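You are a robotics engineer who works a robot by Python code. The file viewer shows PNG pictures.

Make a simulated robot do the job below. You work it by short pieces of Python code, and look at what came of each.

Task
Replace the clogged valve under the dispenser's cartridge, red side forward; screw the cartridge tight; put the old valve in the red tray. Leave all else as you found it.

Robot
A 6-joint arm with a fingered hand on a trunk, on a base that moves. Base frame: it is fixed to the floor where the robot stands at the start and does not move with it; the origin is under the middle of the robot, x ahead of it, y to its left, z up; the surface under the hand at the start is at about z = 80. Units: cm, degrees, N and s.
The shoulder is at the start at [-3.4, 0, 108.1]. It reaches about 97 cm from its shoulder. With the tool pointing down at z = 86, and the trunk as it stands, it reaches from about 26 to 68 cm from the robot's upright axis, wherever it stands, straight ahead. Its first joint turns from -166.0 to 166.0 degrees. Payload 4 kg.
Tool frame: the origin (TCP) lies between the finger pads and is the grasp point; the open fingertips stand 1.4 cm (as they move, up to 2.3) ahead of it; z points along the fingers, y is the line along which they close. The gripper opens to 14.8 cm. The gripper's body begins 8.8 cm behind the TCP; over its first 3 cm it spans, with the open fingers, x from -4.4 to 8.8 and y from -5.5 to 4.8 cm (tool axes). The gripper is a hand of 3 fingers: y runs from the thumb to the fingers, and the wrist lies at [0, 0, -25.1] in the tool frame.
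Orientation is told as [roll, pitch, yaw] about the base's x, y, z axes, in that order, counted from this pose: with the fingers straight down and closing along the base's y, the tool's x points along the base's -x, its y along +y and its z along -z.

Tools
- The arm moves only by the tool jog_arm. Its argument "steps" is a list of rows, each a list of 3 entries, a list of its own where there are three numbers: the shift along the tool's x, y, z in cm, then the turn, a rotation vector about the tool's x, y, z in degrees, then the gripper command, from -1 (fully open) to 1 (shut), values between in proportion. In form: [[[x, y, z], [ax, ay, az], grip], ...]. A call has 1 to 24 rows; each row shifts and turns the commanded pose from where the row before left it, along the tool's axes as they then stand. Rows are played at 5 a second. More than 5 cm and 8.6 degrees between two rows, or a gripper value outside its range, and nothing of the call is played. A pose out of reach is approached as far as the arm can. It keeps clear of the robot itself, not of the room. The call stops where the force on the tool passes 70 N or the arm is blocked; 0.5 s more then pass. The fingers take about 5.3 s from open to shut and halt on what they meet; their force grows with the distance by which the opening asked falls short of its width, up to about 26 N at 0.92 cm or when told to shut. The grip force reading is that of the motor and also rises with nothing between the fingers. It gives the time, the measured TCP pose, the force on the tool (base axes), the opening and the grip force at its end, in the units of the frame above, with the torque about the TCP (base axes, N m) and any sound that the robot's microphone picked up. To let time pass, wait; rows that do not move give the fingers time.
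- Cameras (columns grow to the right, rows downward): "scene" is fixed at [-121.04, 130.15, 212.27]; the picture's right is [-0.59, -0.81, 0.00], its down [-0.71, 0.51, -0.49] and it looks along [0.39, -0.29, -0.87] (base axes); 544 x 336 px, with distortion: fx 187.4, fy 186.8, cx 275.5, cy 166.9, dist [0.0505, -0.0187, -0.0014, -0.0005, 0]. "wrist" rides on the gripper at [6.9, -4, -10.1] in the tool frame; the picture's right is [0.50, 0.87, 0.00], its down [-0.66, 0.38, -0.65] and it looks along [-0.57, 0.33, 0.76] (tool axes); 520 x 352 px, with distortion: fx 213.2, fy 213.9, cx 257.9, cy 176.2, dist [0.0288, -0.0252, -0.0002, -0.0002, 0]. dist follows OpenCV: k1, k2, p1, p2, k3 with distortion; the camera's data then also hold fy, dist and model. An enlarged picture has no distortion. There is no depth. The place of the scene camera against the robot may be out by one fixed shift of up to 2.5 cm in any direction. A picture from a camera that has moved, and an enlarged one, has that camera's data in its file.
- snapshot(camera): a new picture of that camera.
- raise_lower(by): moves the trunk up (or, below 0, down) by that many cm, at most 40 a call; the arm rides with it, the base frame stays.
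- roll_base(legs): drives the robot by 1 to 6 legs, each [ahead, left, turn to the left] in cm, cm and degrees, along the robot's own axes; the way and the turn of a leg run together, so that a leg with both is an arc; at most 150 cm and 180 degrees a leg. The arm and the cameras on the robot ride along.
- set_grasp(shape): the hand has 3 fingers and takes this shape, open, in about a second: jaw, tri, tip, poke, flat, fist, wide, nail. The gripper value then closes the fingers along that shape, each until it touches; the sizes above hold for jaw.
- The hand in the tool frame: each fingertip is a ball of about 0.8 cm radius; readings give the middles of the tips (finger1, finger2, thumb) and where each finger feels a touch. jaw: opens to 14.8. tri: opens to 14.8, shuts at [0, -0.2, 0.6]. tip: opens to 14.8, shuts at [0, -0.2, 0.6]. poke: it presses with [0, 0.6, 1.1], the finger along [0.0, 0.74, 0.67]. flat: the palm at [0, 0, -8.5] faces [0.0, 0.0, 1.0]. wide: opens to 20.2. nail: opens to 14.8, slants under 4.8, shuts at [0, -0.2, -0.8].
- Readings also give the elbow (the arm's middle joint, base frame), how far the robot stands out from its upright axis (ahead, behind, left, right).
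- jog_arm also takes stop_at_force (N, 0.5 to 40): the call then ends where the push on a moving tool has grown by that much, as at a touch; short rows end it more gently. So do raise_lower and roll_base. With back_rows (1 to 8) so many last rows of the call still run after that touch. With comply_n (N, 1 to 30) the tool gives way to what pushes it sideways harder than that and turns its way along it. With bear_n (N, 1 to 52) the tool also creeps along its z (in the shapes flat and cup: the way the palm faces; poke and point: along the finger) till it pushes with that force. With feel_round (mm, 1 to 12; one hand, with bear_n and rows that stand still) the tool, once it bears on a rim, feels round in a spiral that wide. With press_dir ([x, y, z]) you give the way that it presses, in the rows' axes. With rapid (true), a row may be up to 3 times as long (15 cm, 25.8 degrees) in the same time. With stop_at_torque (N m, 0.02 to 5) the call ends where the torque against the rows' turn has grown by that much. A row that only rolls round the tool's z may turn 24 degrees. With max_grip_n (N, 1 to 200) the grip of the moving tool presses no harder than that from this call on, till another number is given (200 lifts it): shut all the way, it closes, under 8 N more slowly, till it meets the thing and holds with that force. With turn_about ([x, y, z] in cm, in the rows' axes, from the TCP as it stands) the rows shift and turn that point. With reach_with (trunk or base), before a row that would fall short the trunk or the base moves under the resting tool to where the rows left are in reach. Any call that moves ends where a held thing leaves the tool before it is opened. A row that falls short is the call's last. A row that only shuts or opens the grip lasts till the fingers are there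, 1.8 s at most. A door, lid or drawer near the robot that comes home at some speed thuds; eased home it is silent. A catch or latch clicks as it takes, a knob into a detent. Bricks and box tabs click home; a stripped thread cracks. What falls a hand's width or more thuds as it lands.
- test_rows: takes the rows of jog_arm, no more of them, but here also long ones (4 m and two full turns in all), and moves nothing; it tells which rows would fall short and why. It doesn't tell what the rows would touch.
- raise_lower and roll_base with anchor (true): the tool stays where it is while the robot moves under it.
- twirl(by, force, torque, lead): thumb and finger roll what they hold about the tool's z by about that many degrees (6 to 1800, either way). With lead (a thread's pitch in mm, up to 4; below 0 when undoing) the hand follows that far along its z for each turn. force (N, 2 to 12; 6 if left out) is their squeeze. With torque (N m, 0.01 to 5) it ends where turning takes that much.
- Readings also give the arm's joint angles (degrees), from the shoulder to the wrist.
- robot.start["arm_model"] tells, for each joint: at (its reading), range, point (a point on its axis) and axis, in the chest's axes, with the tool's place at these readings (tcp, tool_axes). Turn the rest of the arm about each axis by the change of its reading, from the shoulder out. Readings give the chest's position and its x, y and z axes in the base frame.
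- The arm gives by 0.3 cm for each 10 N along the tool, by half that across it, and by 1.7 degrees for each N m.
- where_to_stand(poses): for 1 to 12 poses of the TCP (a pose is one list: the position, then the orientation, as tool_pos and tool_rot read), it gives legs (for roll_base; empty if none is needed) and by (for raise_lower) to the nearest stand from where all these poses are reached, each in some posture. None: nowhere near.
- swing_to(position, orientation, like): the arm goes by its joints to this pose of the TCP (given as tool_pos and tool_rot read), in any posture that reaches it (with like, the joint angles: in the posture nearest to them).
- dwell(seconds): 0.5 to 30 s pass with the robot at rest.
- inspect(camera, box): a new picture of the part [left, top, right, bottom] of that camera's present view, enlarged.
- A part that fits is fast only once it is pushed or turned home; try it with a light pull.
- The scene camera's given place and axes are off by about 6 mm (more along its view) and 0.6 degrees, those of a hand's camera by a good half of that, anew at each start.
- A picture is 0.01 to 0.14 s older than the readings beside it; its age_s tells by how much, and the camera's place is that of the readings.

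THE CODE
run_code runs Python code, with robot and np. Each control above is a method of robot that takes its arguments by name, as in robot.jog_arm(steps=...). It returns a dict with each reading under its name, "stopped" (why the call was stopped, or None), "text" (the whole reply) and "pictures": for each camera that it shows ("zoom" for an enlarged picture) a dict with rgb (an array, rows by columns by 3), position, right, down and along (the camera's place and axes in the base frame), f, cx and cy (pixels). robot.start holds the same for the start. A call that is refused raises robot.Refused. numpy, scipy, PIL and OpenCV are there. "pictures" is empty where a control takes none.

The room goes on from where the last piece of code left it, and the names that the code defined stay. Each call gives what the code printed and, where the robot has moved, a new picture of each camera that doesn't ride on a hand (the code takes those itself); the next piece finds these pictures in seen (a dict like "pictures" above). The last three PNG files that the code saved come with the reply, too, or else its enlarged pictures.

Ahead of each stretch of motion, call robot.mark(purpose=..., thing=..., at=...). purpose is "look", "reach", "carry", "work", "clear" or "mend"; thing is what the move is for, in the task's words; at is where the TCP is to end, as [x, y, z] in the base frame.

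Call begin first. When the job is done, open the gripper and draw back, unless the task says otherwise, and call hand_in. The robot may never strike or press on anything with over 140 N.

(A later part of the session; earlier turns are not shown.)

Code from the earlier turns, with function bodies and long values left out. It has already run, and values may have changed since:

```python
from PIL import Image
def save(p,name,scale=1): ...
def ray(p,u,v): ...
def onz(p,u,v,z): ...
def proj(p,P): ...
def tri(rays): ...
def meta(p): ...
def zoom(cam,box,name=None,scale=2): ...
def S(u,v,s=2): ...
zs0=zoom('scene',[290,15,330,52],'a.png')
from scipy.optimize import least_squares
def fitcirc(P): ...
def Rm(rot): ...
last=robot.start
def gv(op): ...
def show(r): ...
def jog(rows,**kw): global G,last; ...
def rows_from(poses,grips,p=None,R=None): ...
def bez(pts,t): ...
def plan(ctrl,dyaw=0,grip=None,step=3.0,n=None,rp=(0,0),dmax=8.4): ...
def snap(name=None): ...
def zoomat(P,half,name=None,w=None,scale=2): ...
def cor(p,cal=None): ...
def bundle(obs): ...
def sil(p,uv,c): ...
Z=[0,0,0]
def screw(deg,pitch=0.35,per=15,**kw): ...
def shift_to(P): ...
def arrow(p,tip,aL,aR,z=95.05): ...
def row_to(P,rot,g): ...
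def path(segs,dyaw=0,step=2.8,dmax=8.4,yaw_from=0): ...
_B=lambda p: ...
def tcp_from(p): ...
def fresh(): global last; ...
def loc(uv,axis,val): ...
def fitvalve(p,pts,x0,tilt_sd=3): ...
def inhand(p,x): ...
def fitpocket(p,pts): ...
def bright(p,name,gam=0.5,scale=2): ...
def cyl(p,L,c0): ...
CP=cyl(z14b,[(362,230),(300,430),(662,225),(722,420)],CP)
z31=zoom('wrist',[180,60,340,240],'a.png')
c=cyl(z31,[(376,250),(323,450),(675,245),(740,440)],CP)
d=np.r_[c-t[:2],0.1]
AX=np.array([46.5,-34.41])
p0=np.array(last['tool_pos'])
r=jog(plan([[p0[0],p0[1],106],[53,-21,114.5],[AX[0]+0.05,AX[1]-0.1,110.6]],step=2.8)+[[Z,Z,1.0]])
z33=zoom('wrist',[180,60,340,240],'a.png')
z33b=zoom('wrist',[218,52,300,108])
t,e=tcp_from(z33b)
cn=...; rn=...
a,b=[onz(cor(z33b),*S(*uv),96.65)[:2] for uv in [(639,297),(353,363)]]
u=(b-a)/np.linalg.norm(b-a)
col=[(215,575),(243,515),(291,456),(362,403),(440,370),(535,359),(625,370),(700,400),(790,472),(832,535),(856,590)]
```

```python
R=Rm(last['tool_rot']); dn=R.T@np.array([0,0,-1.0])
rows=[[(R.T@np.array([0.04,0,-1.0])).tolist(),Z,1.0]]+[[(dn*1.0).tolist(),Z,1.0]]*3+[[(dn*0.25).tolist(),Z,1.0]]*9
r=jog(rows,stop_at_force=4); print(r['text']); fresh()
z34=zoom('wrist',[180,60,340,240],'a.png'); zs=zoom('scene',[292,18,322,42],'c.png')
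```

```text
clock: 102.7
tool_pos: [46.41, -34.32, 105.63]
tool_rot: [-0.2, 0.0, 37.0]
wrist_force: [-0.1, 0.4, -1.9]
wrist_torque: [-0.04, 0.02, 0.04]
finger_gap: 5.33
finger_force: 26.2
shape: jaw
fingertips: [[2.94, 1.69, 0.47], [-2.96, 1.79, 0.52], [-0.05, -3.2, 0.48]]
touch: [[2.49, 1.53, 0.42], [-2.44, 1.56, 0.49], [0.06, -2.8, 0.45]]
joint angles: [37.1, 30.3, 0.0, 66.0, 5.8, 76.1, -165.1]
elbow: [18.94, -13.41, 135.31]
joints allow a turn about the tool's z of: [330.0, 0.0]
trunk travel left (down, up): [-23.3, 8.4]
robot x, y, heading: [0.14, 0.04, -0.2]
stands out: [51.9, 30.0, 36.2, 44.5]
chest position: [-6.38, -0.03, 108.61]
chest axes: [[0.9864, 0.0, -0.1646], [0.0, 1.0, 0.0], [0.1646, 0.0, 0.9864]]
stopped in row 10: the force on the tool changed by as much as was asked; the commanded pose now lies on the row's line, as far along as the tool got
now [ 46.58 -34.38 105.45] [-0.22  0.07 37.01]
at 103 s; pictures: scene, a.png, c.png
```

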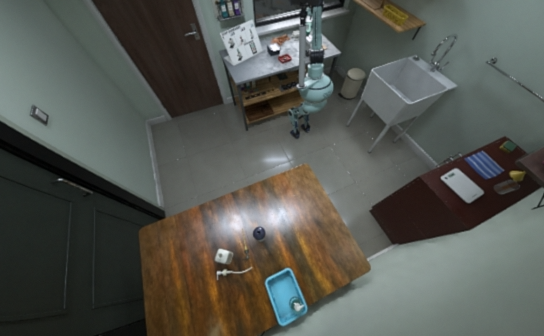

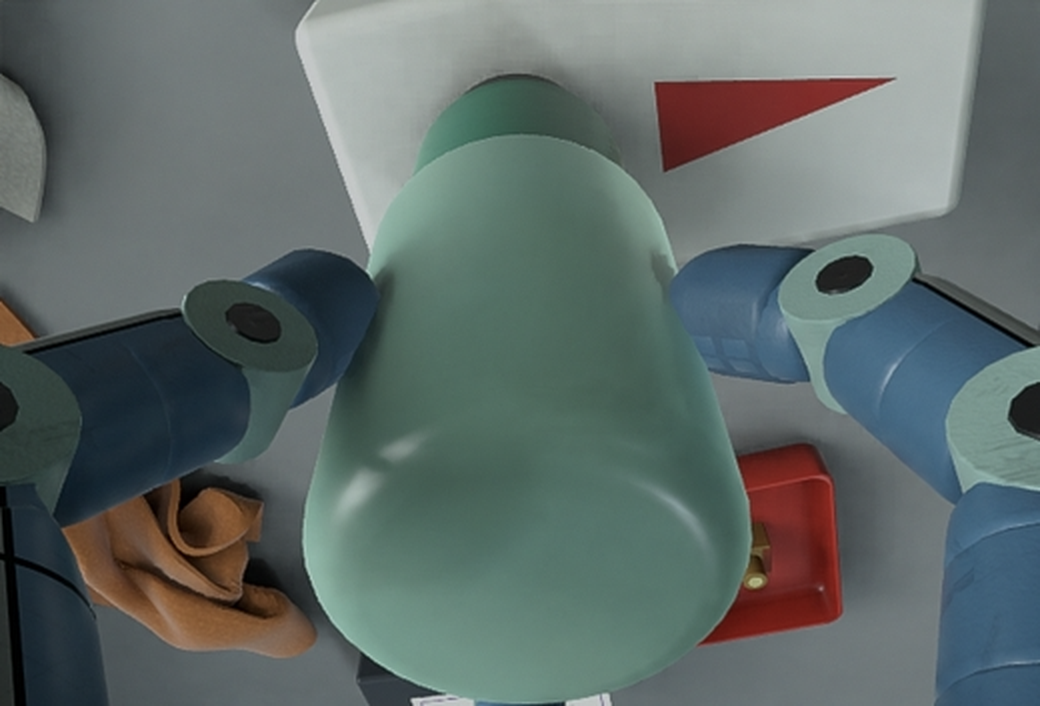

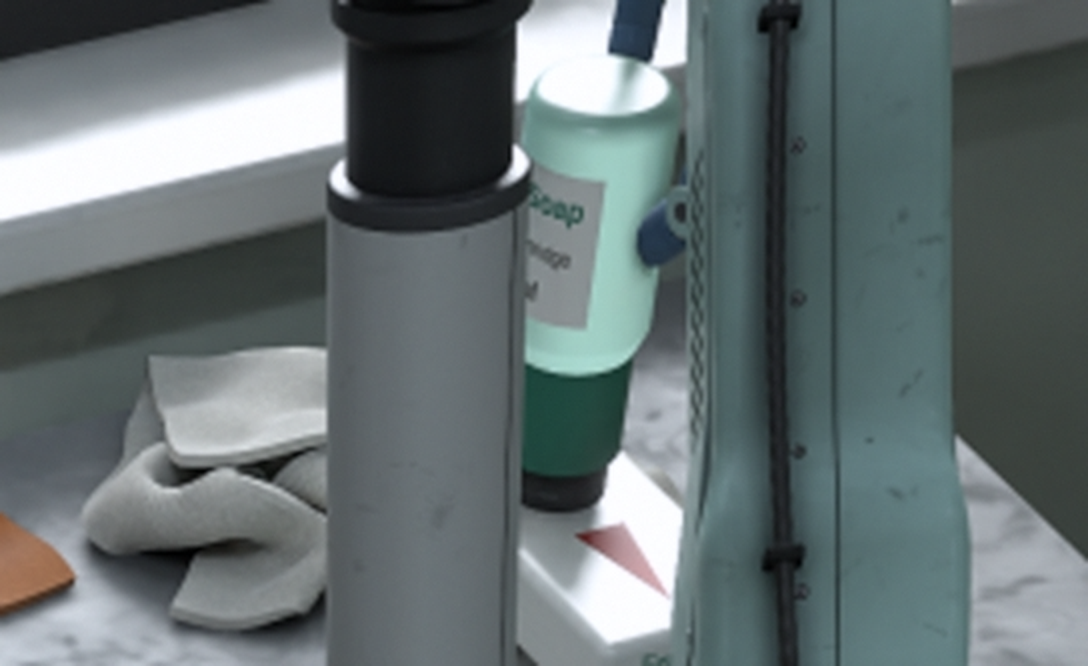

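```python
z34b=zoom('wrist',[218,52,300,108]); bright(z34b,'b.png',0.8)
arrow(z34,(898,78),(664,173),(654,82)); print(tcp_from(z34))
print('body',cyl(z34,[(375,245),(317,455),(670,245),(733,445)],AX))
zs=zoom('scene',[300,27,313,37],'c.png')
```

```text
[ 37.69 -32.83  95.05] [ 43.33 -32.71  95.05] [ 42.95 -34.9   95.05] heading 169.8 axis [ 46.58 -34.43]
(array([ 46.58, -34.38, 105.45]), array([-0.22,  0.07, 37.01]))
body [ 46.56 -34.28]
at 103 s; pictures: b.png, c.png
```

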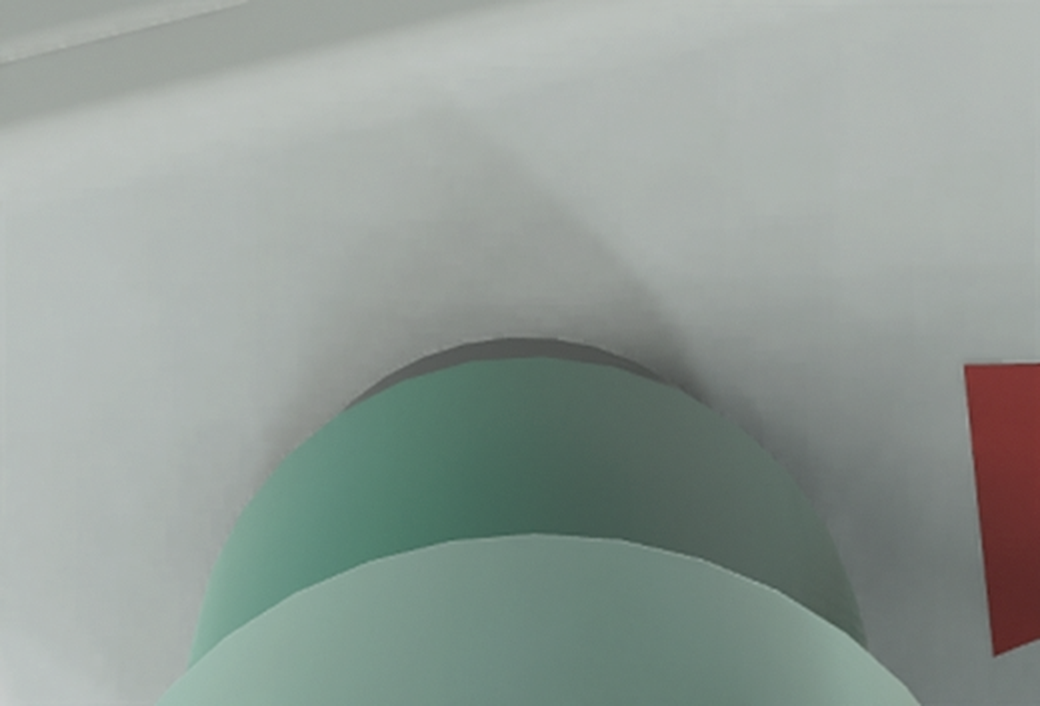

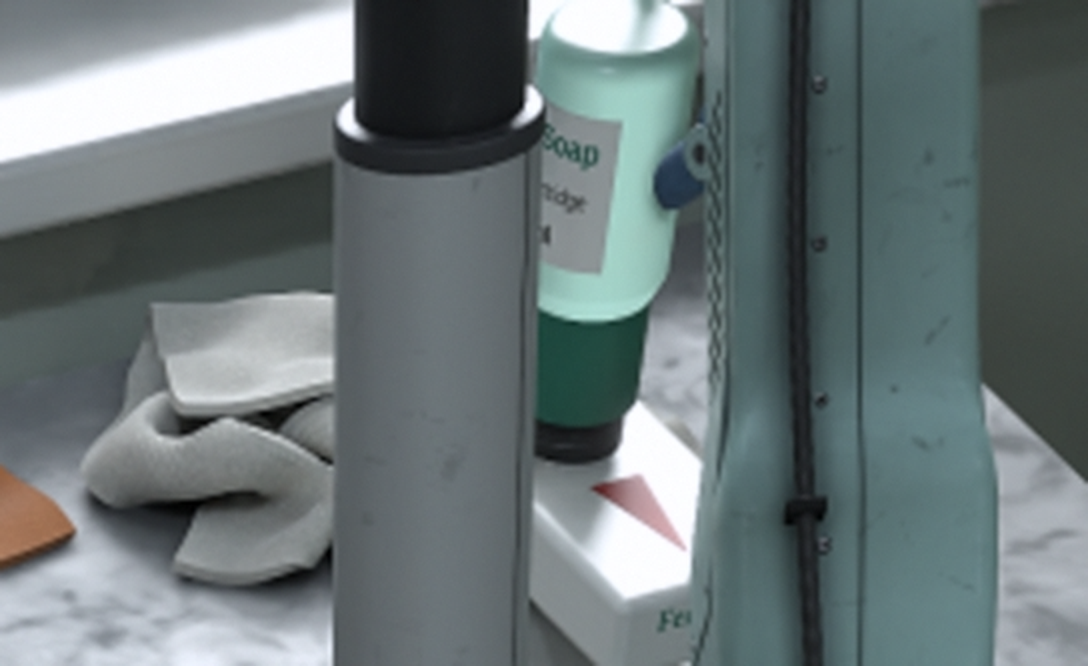

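```python
def fixr(P,rad,c0):
    P=np.array(P)[:,:2]; s=least_squares(lambda x:np.linalg.norm(P-x,axis=1)-rad,c0); return s.x,np.abs(s.fun).max()
col34=[(212,572),(240,512),(288,453),(347,408),(440,366),(530,357),(625,369),(697,399),(787,470),(829,535),(853,590)]
for zz in (96.45,96.55,96.65): print(zz,fitcirc([onz(cor(z34b),*S(*uv),zz) for uv in col34]))
print('neck',fixr([onz(cor(z34b),*S(*uv),95.05) for uv in [(349,405),(390,372),(440,350),(520,337),(600,347),(660,373),(695,397)]],2.0,AX))
```

```text
96.45 (array([ 46.62, -34.26]), np.float64(2.4638681593310854))
96.55 (array([ 46.6, -34.3]), np.float64(2.451017673361186))
96.65 (array([ 46.58, -34.34]), np.float64(2.438167187417012))
neck (array([ 46.56, -34.44]), np.float64(0.009403527472072959))
at 103 s; pictures: none, as the robot has not moved
```

```python
R=Rm(last['tool_rot']); dn=R.T@np.array([0,0,-1.0])
rows=[[(R.T@np.array([-0.03,-0.14,0])).tolist(),Z,1.0]]+[[(dn*0.15).tolist(),Z,1.0]]*8
r=jog(rows,stop_at_force=5); show(r); fresh()
z35=zoom('wrist',[180,60,340,240],'a.png'); z35b=zoom('wrist',[218,52,300,108]); bright(z35b,'b.png',0.8); zs=zoom('scene',[292,18,322,42],'c.png')
```

```text
{'clock': 105.1, 'tool_pos': [46.5, -34.51, 104.68], 'tool_rot': [-0.1, 0.0, 37.0], 'wrist_force': [-0.8, 0.1, -1.8], 'wrist_torque': [0.01, 0.04, 0.03], 'finger_gap': 5.33, 'finger_force': 26.0, 'joint angles': [37.1, 30.7, 0.0, 66.5, 5.9, 75.2, -165.2], 'stopped': "stopped in row 9: the force on the tool changed by as much as was asked; the commanded pose now lies on the row's line, as far along as the tool got"}
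now [ 46.51 -34.44 104.69] [-0.17  0.05 36.89]
at 105 s; pictures: scene, a.png, b.png, c.png
```

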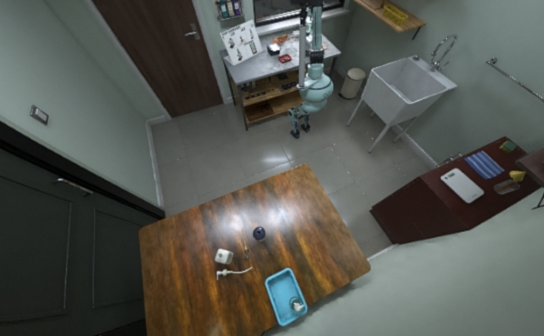

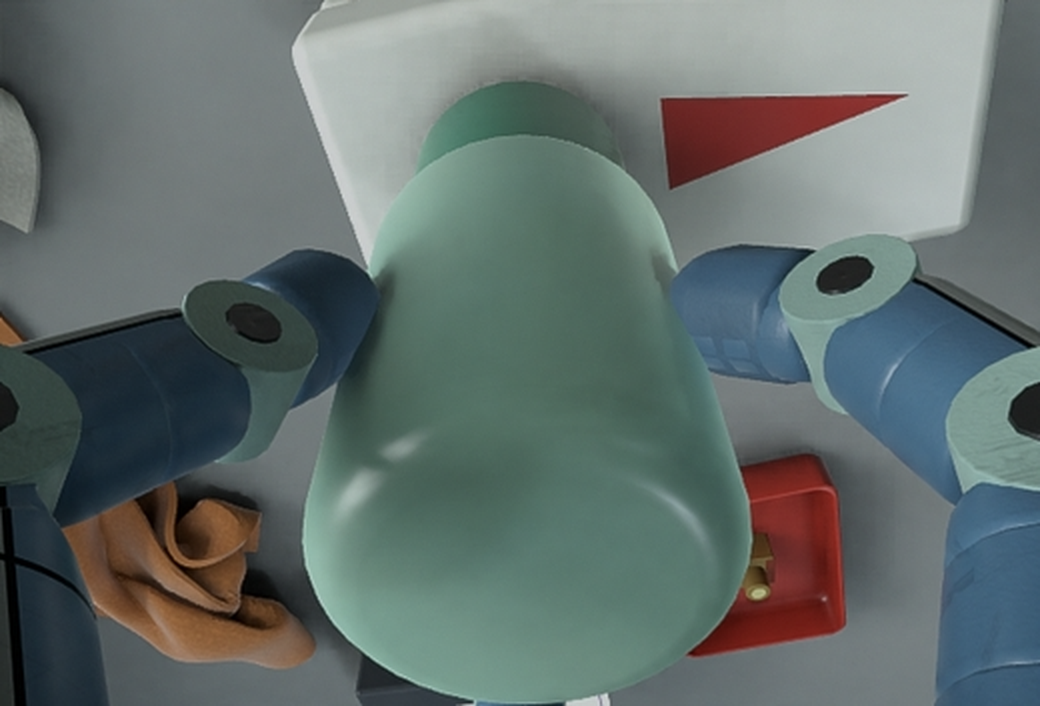

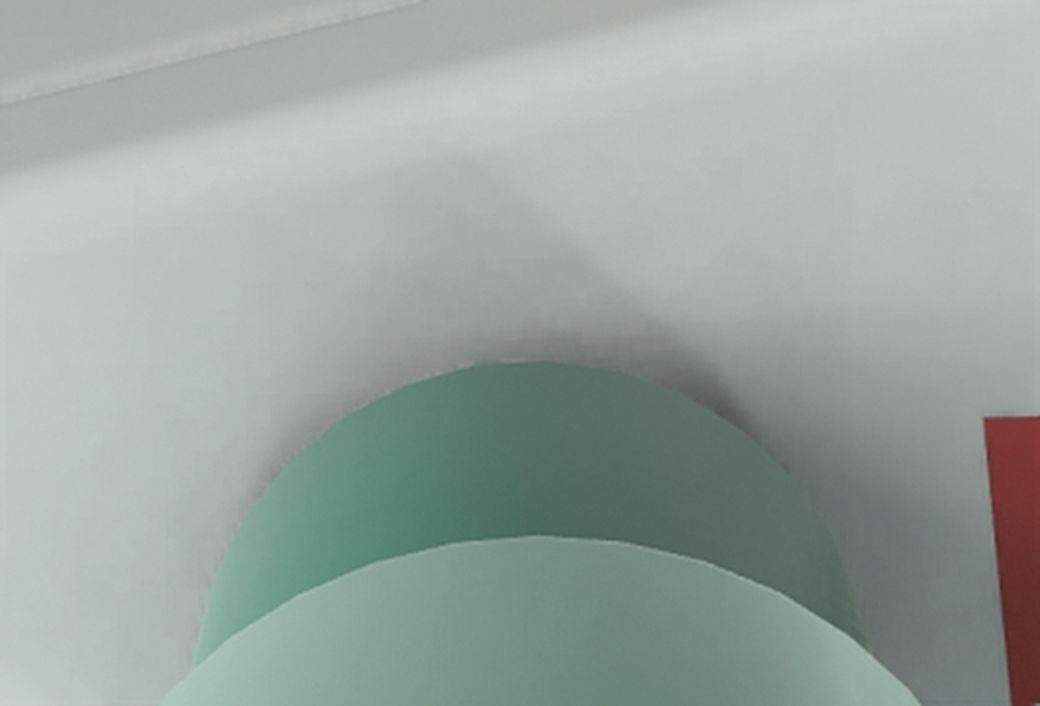

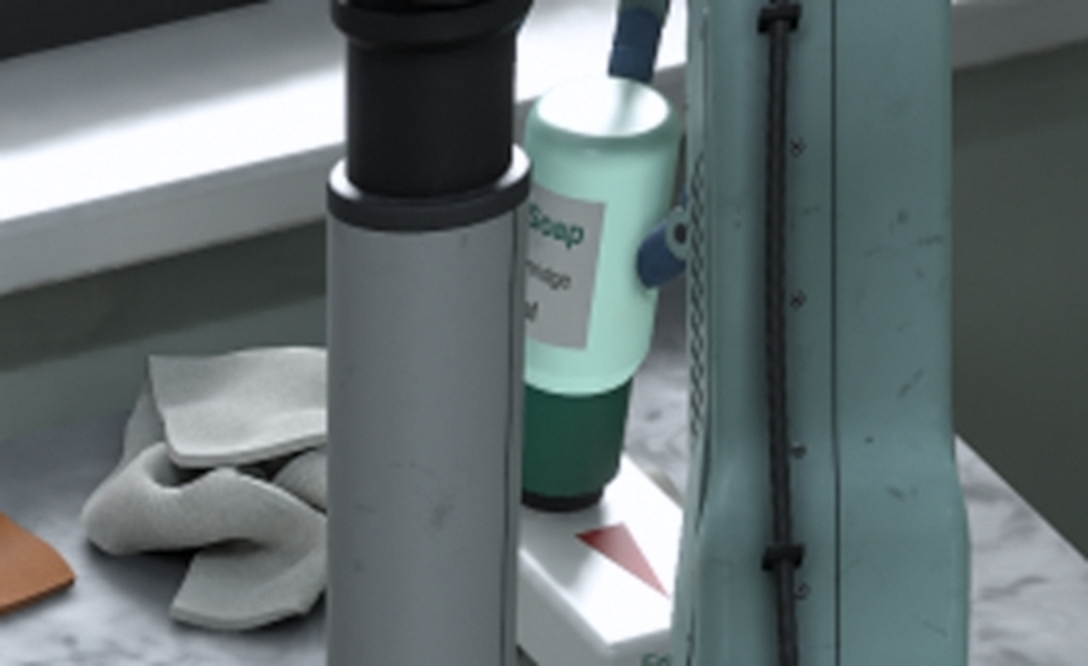

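```python
robot.mark(purpose='work',thing='cartridge',at=[*AX,104.0])
tin=0
for k in range(2):
    j0=last['joint angles'][6]
    rows=[[Z,[0,0,165/11],1.0]]*11
    try: r=jog(rows,bear_n=4,stop_at_torque=0.3,turn_about=[-0.04,0.08,0])
    except robot.Refused as ex:
        print(ex); r=jog(rows,bear_n=4,stop_at_torque=0.3)
    show(r); tin+=r['joint angles'][6]-j0
    zz_=zoom('wrist',[180,60,340,240],'ab'[k]+'.png')
    if k==0: z36=zz_
    else: z37=zz_
    if r['stopped']: break
print(tin); zs=zoom('scene',[292,18,322,42],'c.png')
```

```text
{'clock': 107.8, 'tool_pos': [46.44, -34.4, 104.53], 'tool_rot': [-0.1, 0.1, -128.0], 'wrist_force': [-1.3, 1.8, 0.2], 'wrist_torque': [0.1, 0.03, 0.04], 'finger_gap': 5.32, 'finger_force': 25.9, 'joint angles': [37.0, 30.7, 0.0, 66.8, 6.0, 75.1, -0.2], 'stopped': None}
{'clock': 110.5, 'tool_pos': [46.54, -34.45, 104.46], 'tool_rot': [-0.2, 0.2, 66.9], 'wrist_force': [-1.8, 1.5, 0.0], 'wrist_torque': [-0.03, 0.06, 0.02], 'finger_gap': 5.22, 'finger_force': 26.2, 'joint angles': [37.0, 30.9, 0.0, 66.9, 5.8, 74.5, 165.0], 'stopped': None}
330.2
at 110 s; pictures: scene, a.png, b.png, c.png
```

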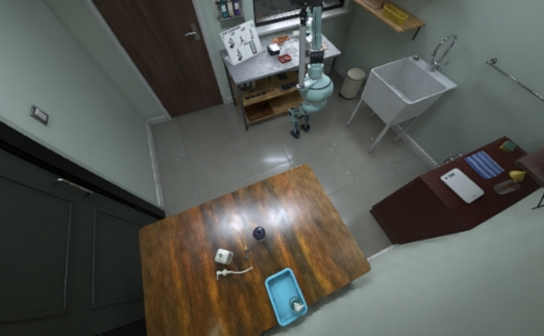

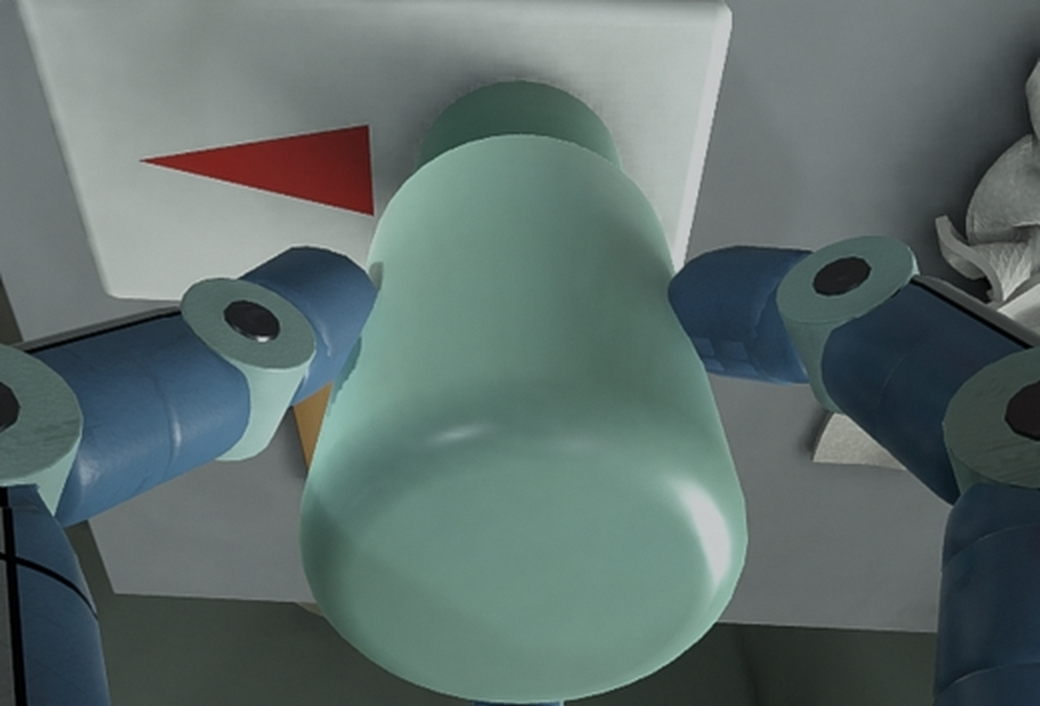

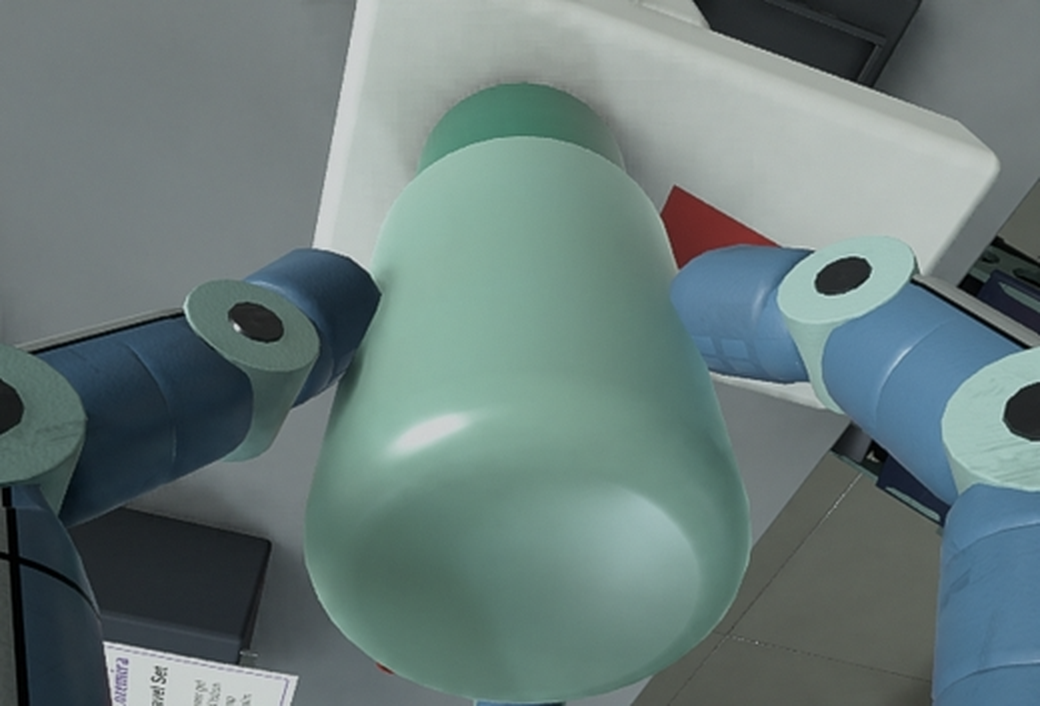

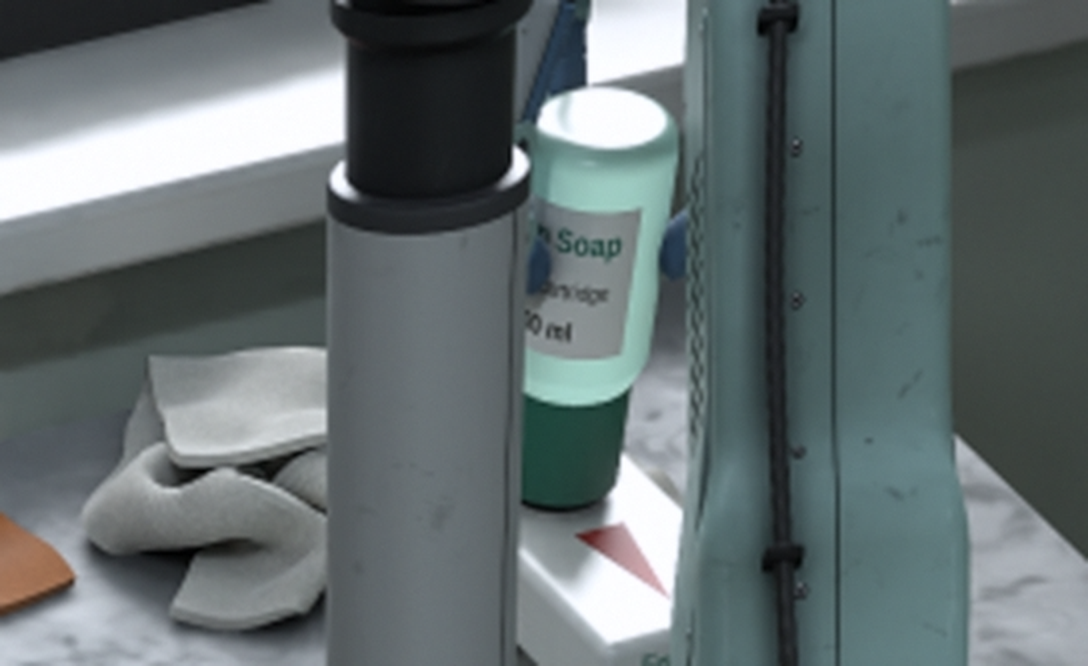

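```python
robot.mark(purpose='work',thing='cartridge',at=[*AX,104.0])
g=gv(7.4)
r=jog([[Z,Z,g],[Z,[0,0,-8],g]]+[[Z,[0,0,-23],g]]*14+[[Z,Z,1.0],[Z,Z,1.0]]); show(r); cc=fitcirc(last['fingertips'])[0]; print(cc)
z38=zoom('wrist',[180,60,340,240],'a.png')
j0=last['joint angles'][6]
r=jog([[Z,[0,0,16],1.0]]*15+[[Z,[0,0,10],1.0]]*9,bear_n=4,stop_at_torque=0.25,turn_about=[float(cc[0])*0.6,float(cc[1])*0.6,0]); print(r['text']); tin+=r['joint angles'][6]-j0; print(tin)
z39=zoom('wrist',[180,60,340,240],'b.png'); zs=zoom('scene',[292,18,322,42],'c.png')
```

```text
{'clock': 116.5, 'tool_pos': [46.49, -34.5, 104.24], 'tool_rot': [-0.2, -0.2, 37.1], 'wrist_force': [-0.2, 1.4, -0.4], 'wrist_torque': [0.04, 0.04, 0.03], 'finger_gap': 5.19, 'finger_force': 25.9, 'joint angles': [37.1, 30.9, 0.0, 67.1, 6.0, 74.3, -165.5], 'stopped': None}
[-0.01  0.2 ]
clock: 121.7
tool_pos: [46.74, -34.46, 103.85]
tool_rot: [-0.3, -0.2, 66.8]
wrist_force: [0.7, 1.9, 4.6]
wrist_torque: [0.05, 0.06, 0.0]
finger_gap: 5.23
finger_force: 25.9
shape: jaw
fingertips: [[2.99, 1.64, 0.47], [-2.89, 1.68, 0.53], [0.0, -3.14, 0.47]]
touch: [[2.57, 1.39, 0.52], [-2.56, 1.44, 0.44], [0.07, -2.69, 0.56]]
joint angles: [37.1, 31.0, 0.0, 67.6, 6.2, 73.7, 164.8]
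elbow: [19.13, -13.54, 134.74]
joints allow a turn about the tool's z of: [0.0, -330.0]
trunk travel left (down, up): [-23.3, 8.4]
robot x, y, heading: [0.14, 0.04, -0.2]
stands out: [53.6, 30.0, 36.2, 45.2]
chest position: [-6.39, 0.0, 108.61]
chest axes: [[0.9864, 0.0, -0.1645], [0.0, 1.0, -0.0004], [0.1645, 0.0004, 0.9864]]
660.5
at 122 s; pictures: scene, a.png, b.png, c.png
```

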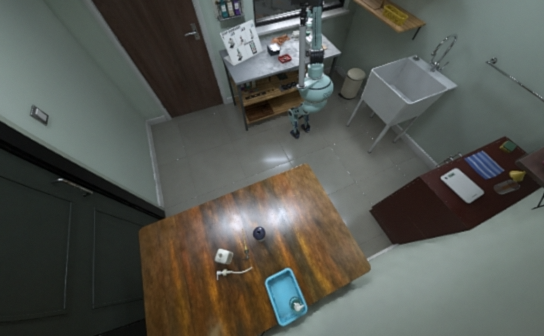

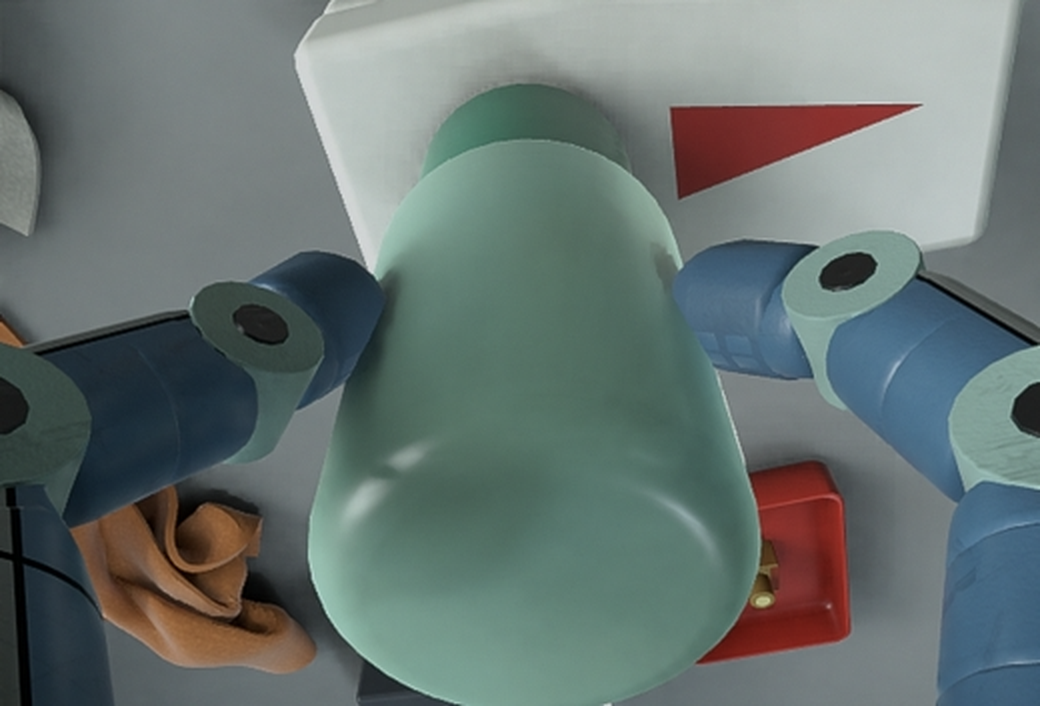

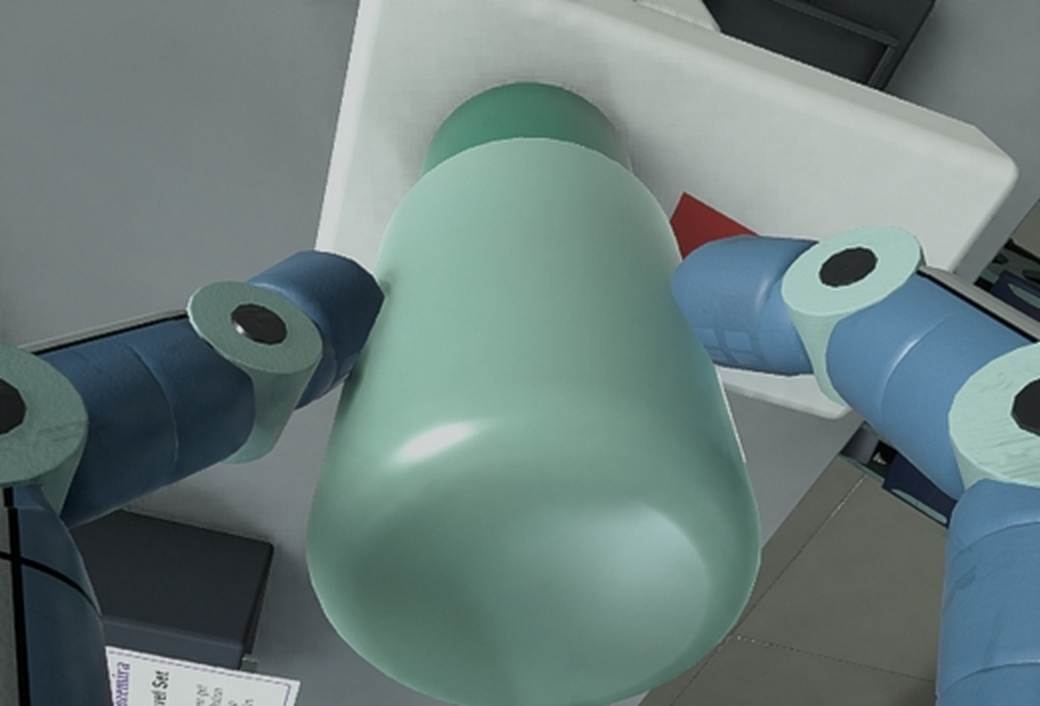

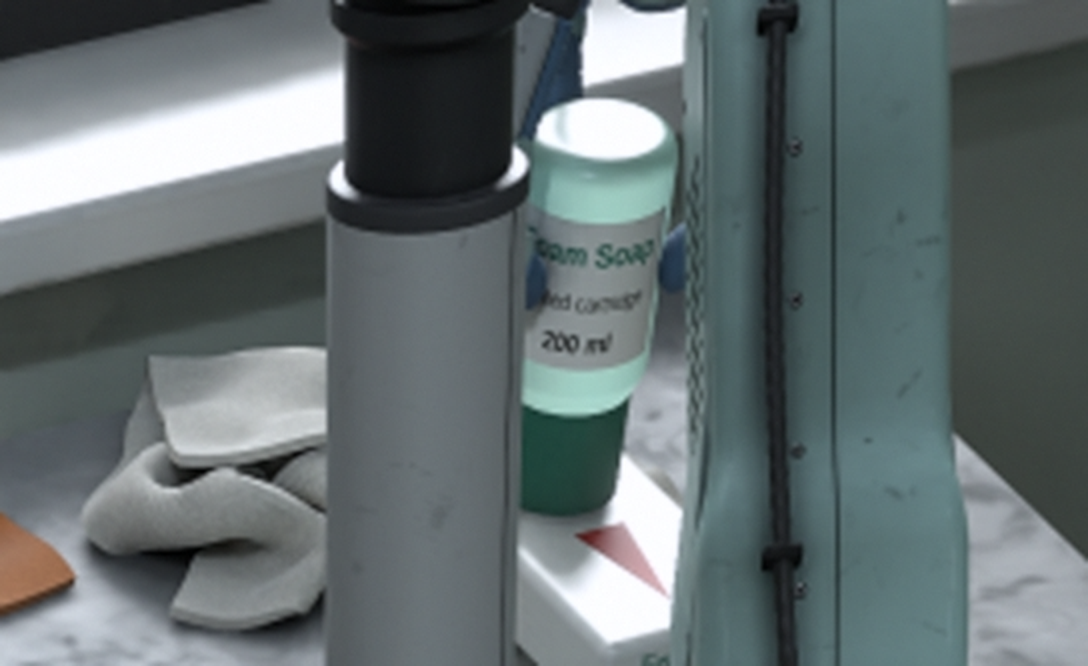

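```python
robot.mark(purpose='work',thing='cartridge',at=[*AX,103.8])
g=gv(7.4)
r=jog([[Z,Z,g],[[0,0.12,0],[0,0,-8],g]]+[[Z,[0,0,-23],g]]*9+[[Z,Z,1.0],[Z,Z,1.0]]); show(r); cc=fitcirc(last['fingertips'])[0]; print(cc)
z40=zoom('wrist',[180,60,340,240],'a.png')
j0=last['joint angles'][6]
r=jog([[Z,[0,0,6],1.0]]*24,bear_n=8,stop_at_torque=0.3,turn_about=[float(cc[0])*0.6,float(cc[1])*0.6,0]); print(r['text']); tin+=r['joint angles'][6]-j0; print(tin)
z41=zoom('wrist',[180,60,340,240],'b.png'); zs=zoom('scene',[292,18,322,42],'c.png')
```

```text
{'clock': 127.3, 'tool_pos': [46.4, -34.57, 103.66], 'tool_rot': [0.3, 0.0, -77.9], 'wrist_force': [-2.0, -0.9, -0.5], 'wrist_torque': [-0.03, -0.01, 0.03], 'finger_gap': 5.17, 'finger_force': 26.3, 'joint angles': [37.1, 30.9, 0.0, 68.1, 6.1, 73.4, -50.6], 'stopped': None}
[0.12 0.1 ]
clock: 130.5
tool_pos: [46.15, -34.33, 103.46]
tool_rot: [0.3, 0.0, -141.0]
wrist_force: [-3.3, 0.0, 0.7]
wrist_torque: [0.05, 0.01, 0.24]
finger_gap: 5.19
finger_force: 25.9
shape: jaw
fingertips: [[3.1, 1.56, 0.49], [-2.67, 1.83, 0.54], [0.05, -3.2, 0.59]]
touch: [[2.7, 1.42, 0.45], [-2.27, 1.54, 0.51], [0.08, -2.77, 0.62]]
joint angles: [37.0, 30.7, 0.0, 68.6, 5.8, 73.0, 12.7]
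elbow: [19.34, -13.52, 135.14]
joints allow a turn about the tool's z of: [160.0, -180.0]
trunk travel left (down, up): [-23.3, 8.4]
robot x, y, heading: [0.14, 0.04, -0.2]
stands out: [53.5, 30.0, 36.2, 41.4]
chest position: [-6.43, -0.03, 108.6]
chest axes: [[0.9864, 0.0, -0.1642], [0.0, 1.0, 0.0], [0.1642, 0.0, 0.9864]]
stopped in row 12: the torque grew by the amount asked; the commanded pose is now the measured one
723.8
at 131 s; pictures: scene, a.png, b.png, c.png
```

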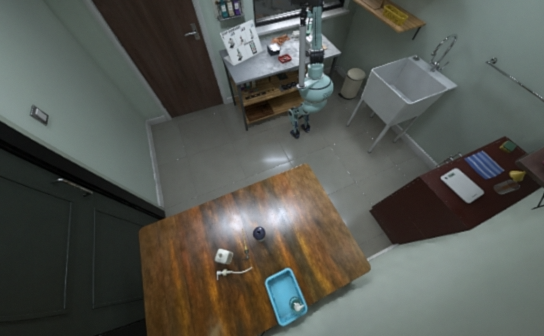

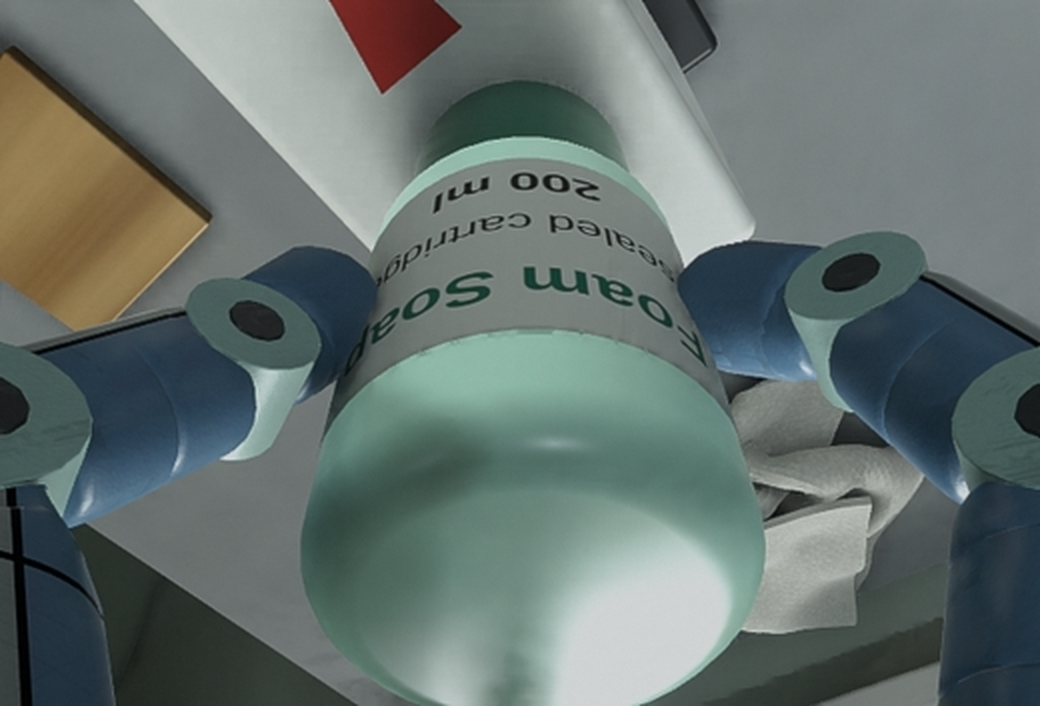

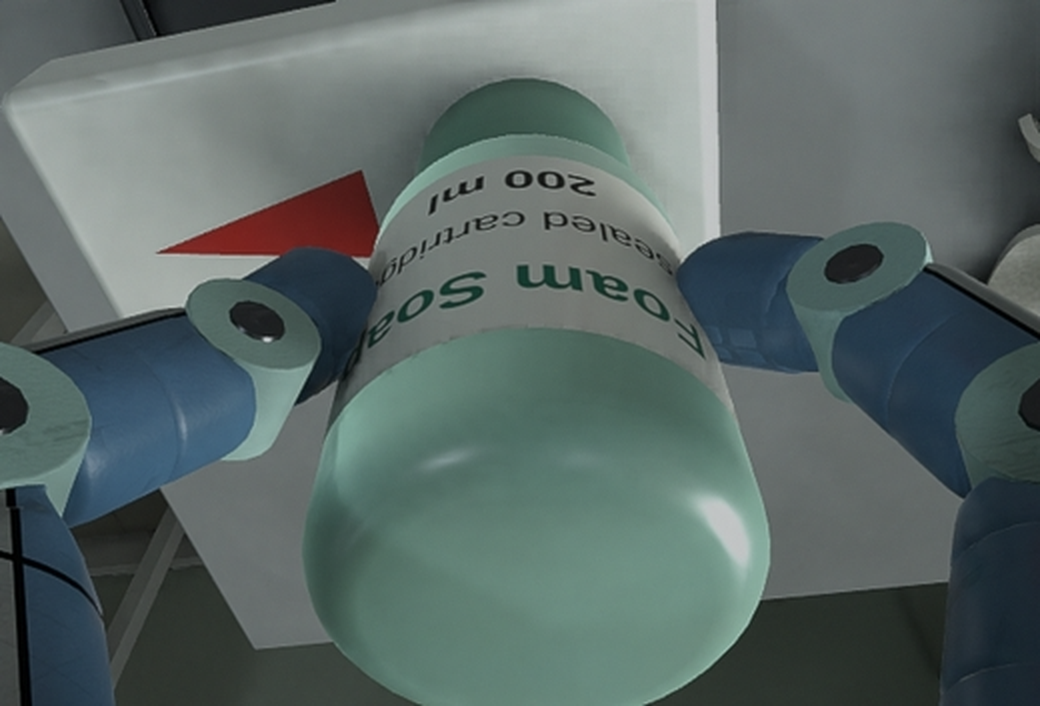

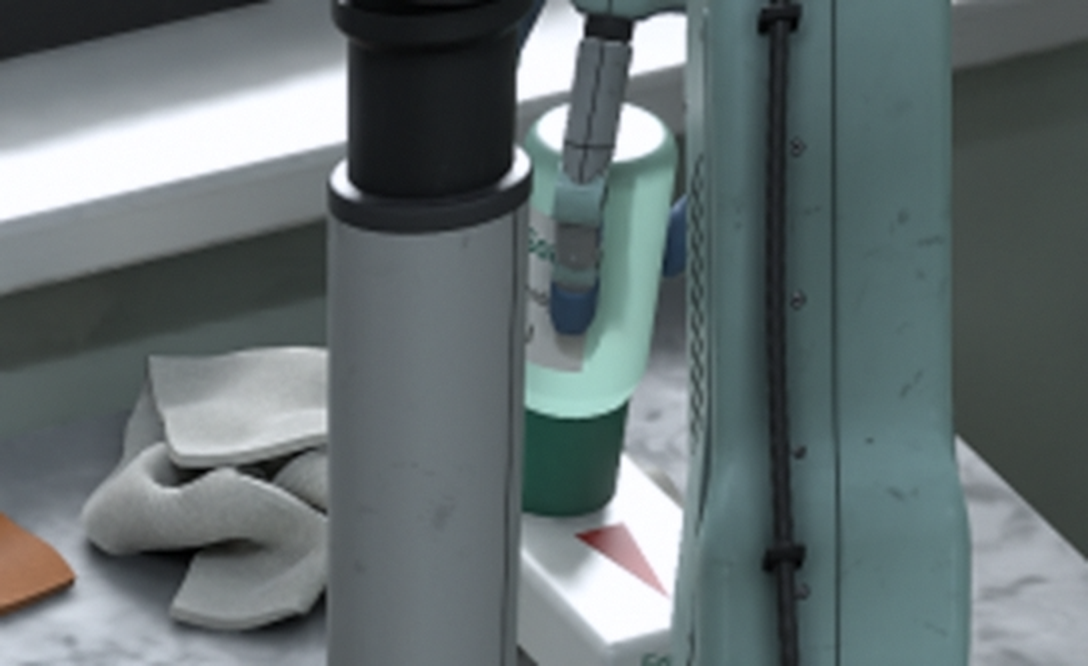

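```python
robot.mark(purpose='work',thing='cartridge',at=[*AX,103.5])
j0=last['joint angles'][6]
r=jog([[Z,[0,0,1.5],1.0]]*10,bear_n=12,stop_at_torque=0.35); print(r['text']); tin+=r['joint angles'][6]-j0; print(tin)
z42=zoom('wrist',[180,60,340,240],'b.png'); zs=zoom('scene',[292,18,322,42],'c.png')
```

```text
clock: 132.0
tool_pos: [46.12, -34.31, 103.44]
tool_rot: [0.3, 0.2, -144.2]
wrist_force: [-1.5, 0.0, 2.6]
wrist_torque: [0.03, 0.02, 0.51]
finger_gap: 5.2
finger_force: 26.2
shape: jaw
fingertips: [[3.1, 1.56, 0.49], [-2.54, 1.94, 0.59], [-0.04, -3.15, 0.54]]
touch: [[2.75, 1.4, 0.48], [-2.18, 1.55, 0.48], [-0.1, -2.85, 0.41]]
joint angles: [37.1, 30.5, 0.0, 69.0, 6.0, 72.6, 15.7]
elbow: [19.44, -13.68, 134.99]
joints allow a turn about the tool's z of: [150.0, -190.0]
trunk travel left (down, up): [-23.3, 8.4]
robot x, y, heading: [0.14, 0.04, -0.2]
stands out: [53.5, 30.0, 36.2, 41.3]
chest position: [-6.42, -0.01, 108.6]
chest axes: [[0.9864, 0.0001, -0.1642], [-0.0001, 1.0, -0.0002], [0.1642, 0.0002, 0.9864]]
stopped in row 4: the torque grew by the amount asked; the commanded pose is now the measured one
726.8
at 132 s; pictures: scene, b.png, c.png
```

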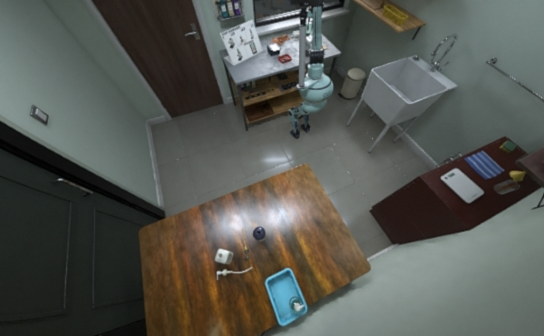

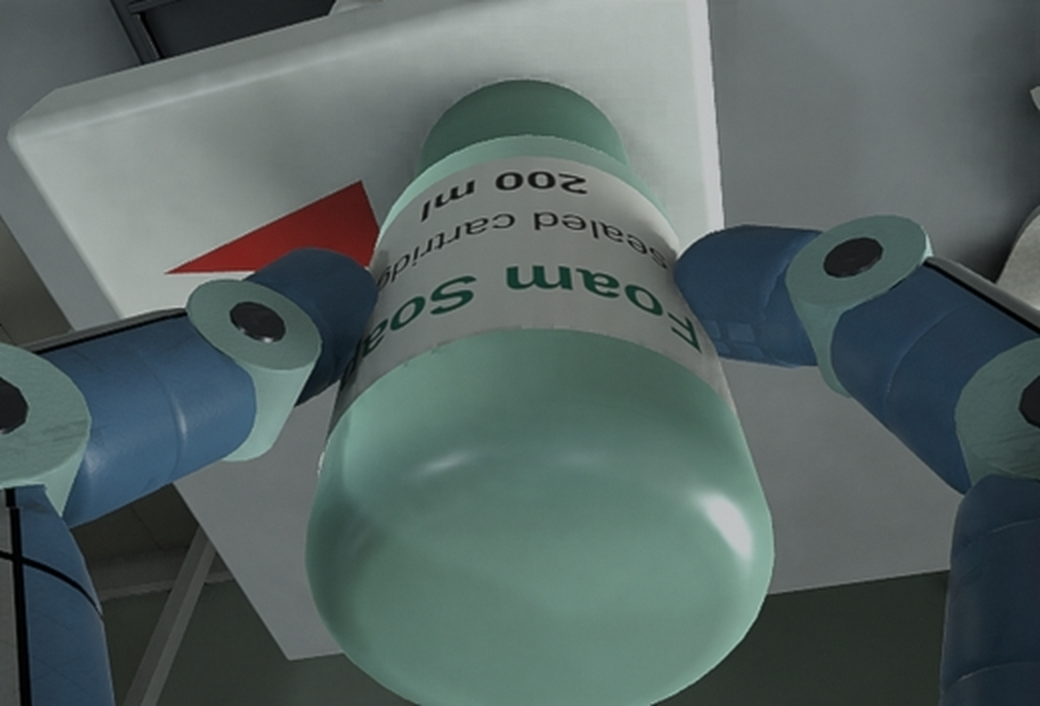

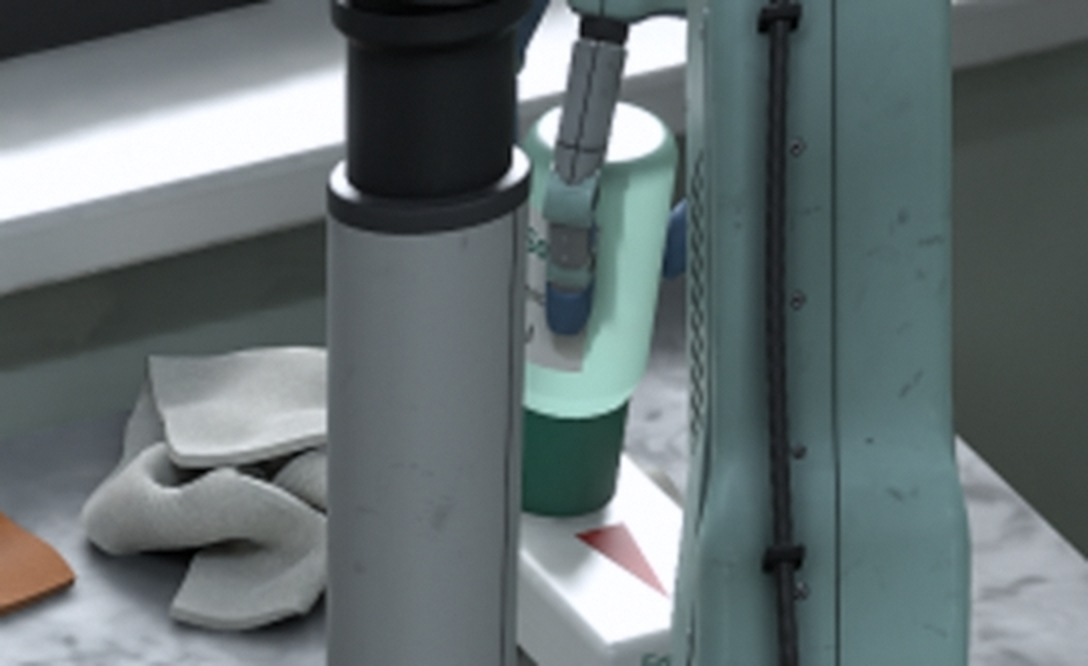

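```python
zsn=zoom('scene',[290,15,330,52])
A=zs0['rgb'][45:230,225:310]; B=zsn['rgb'][45:230,225:310]
Image.fromarray(np.hstack([A,B])).resize((170*6,185*6),Image.LANCZOS).save('a.png')
for nm,im in (('start',zs0),('now',zsn)):
    col=im['rgb'][150:205,248:256,0].mean(1); g_=np.diff(col)
    def cen(i): w_=np.abs(g_[i-2:i+3]); return 150+(np.arange(i-2,i+3)*w_).sum()/w_.sum()
    print(nm,'collar top',cen(int(np.argmin(g_))),'collar bottom',cen(int(np.argmax(g_))))
print('px per cm',proj(zs0,[[44,-34,100],[44,-34,101]])[:,1])
```

```text
start collar top 162.00857843137254 collar bottom 194.31578947368422
now collar top 161.32365145228215 collar bottom 193.68507462686568
px per cm [165.35 156.14]
at 132 s; pictures: a.png
```

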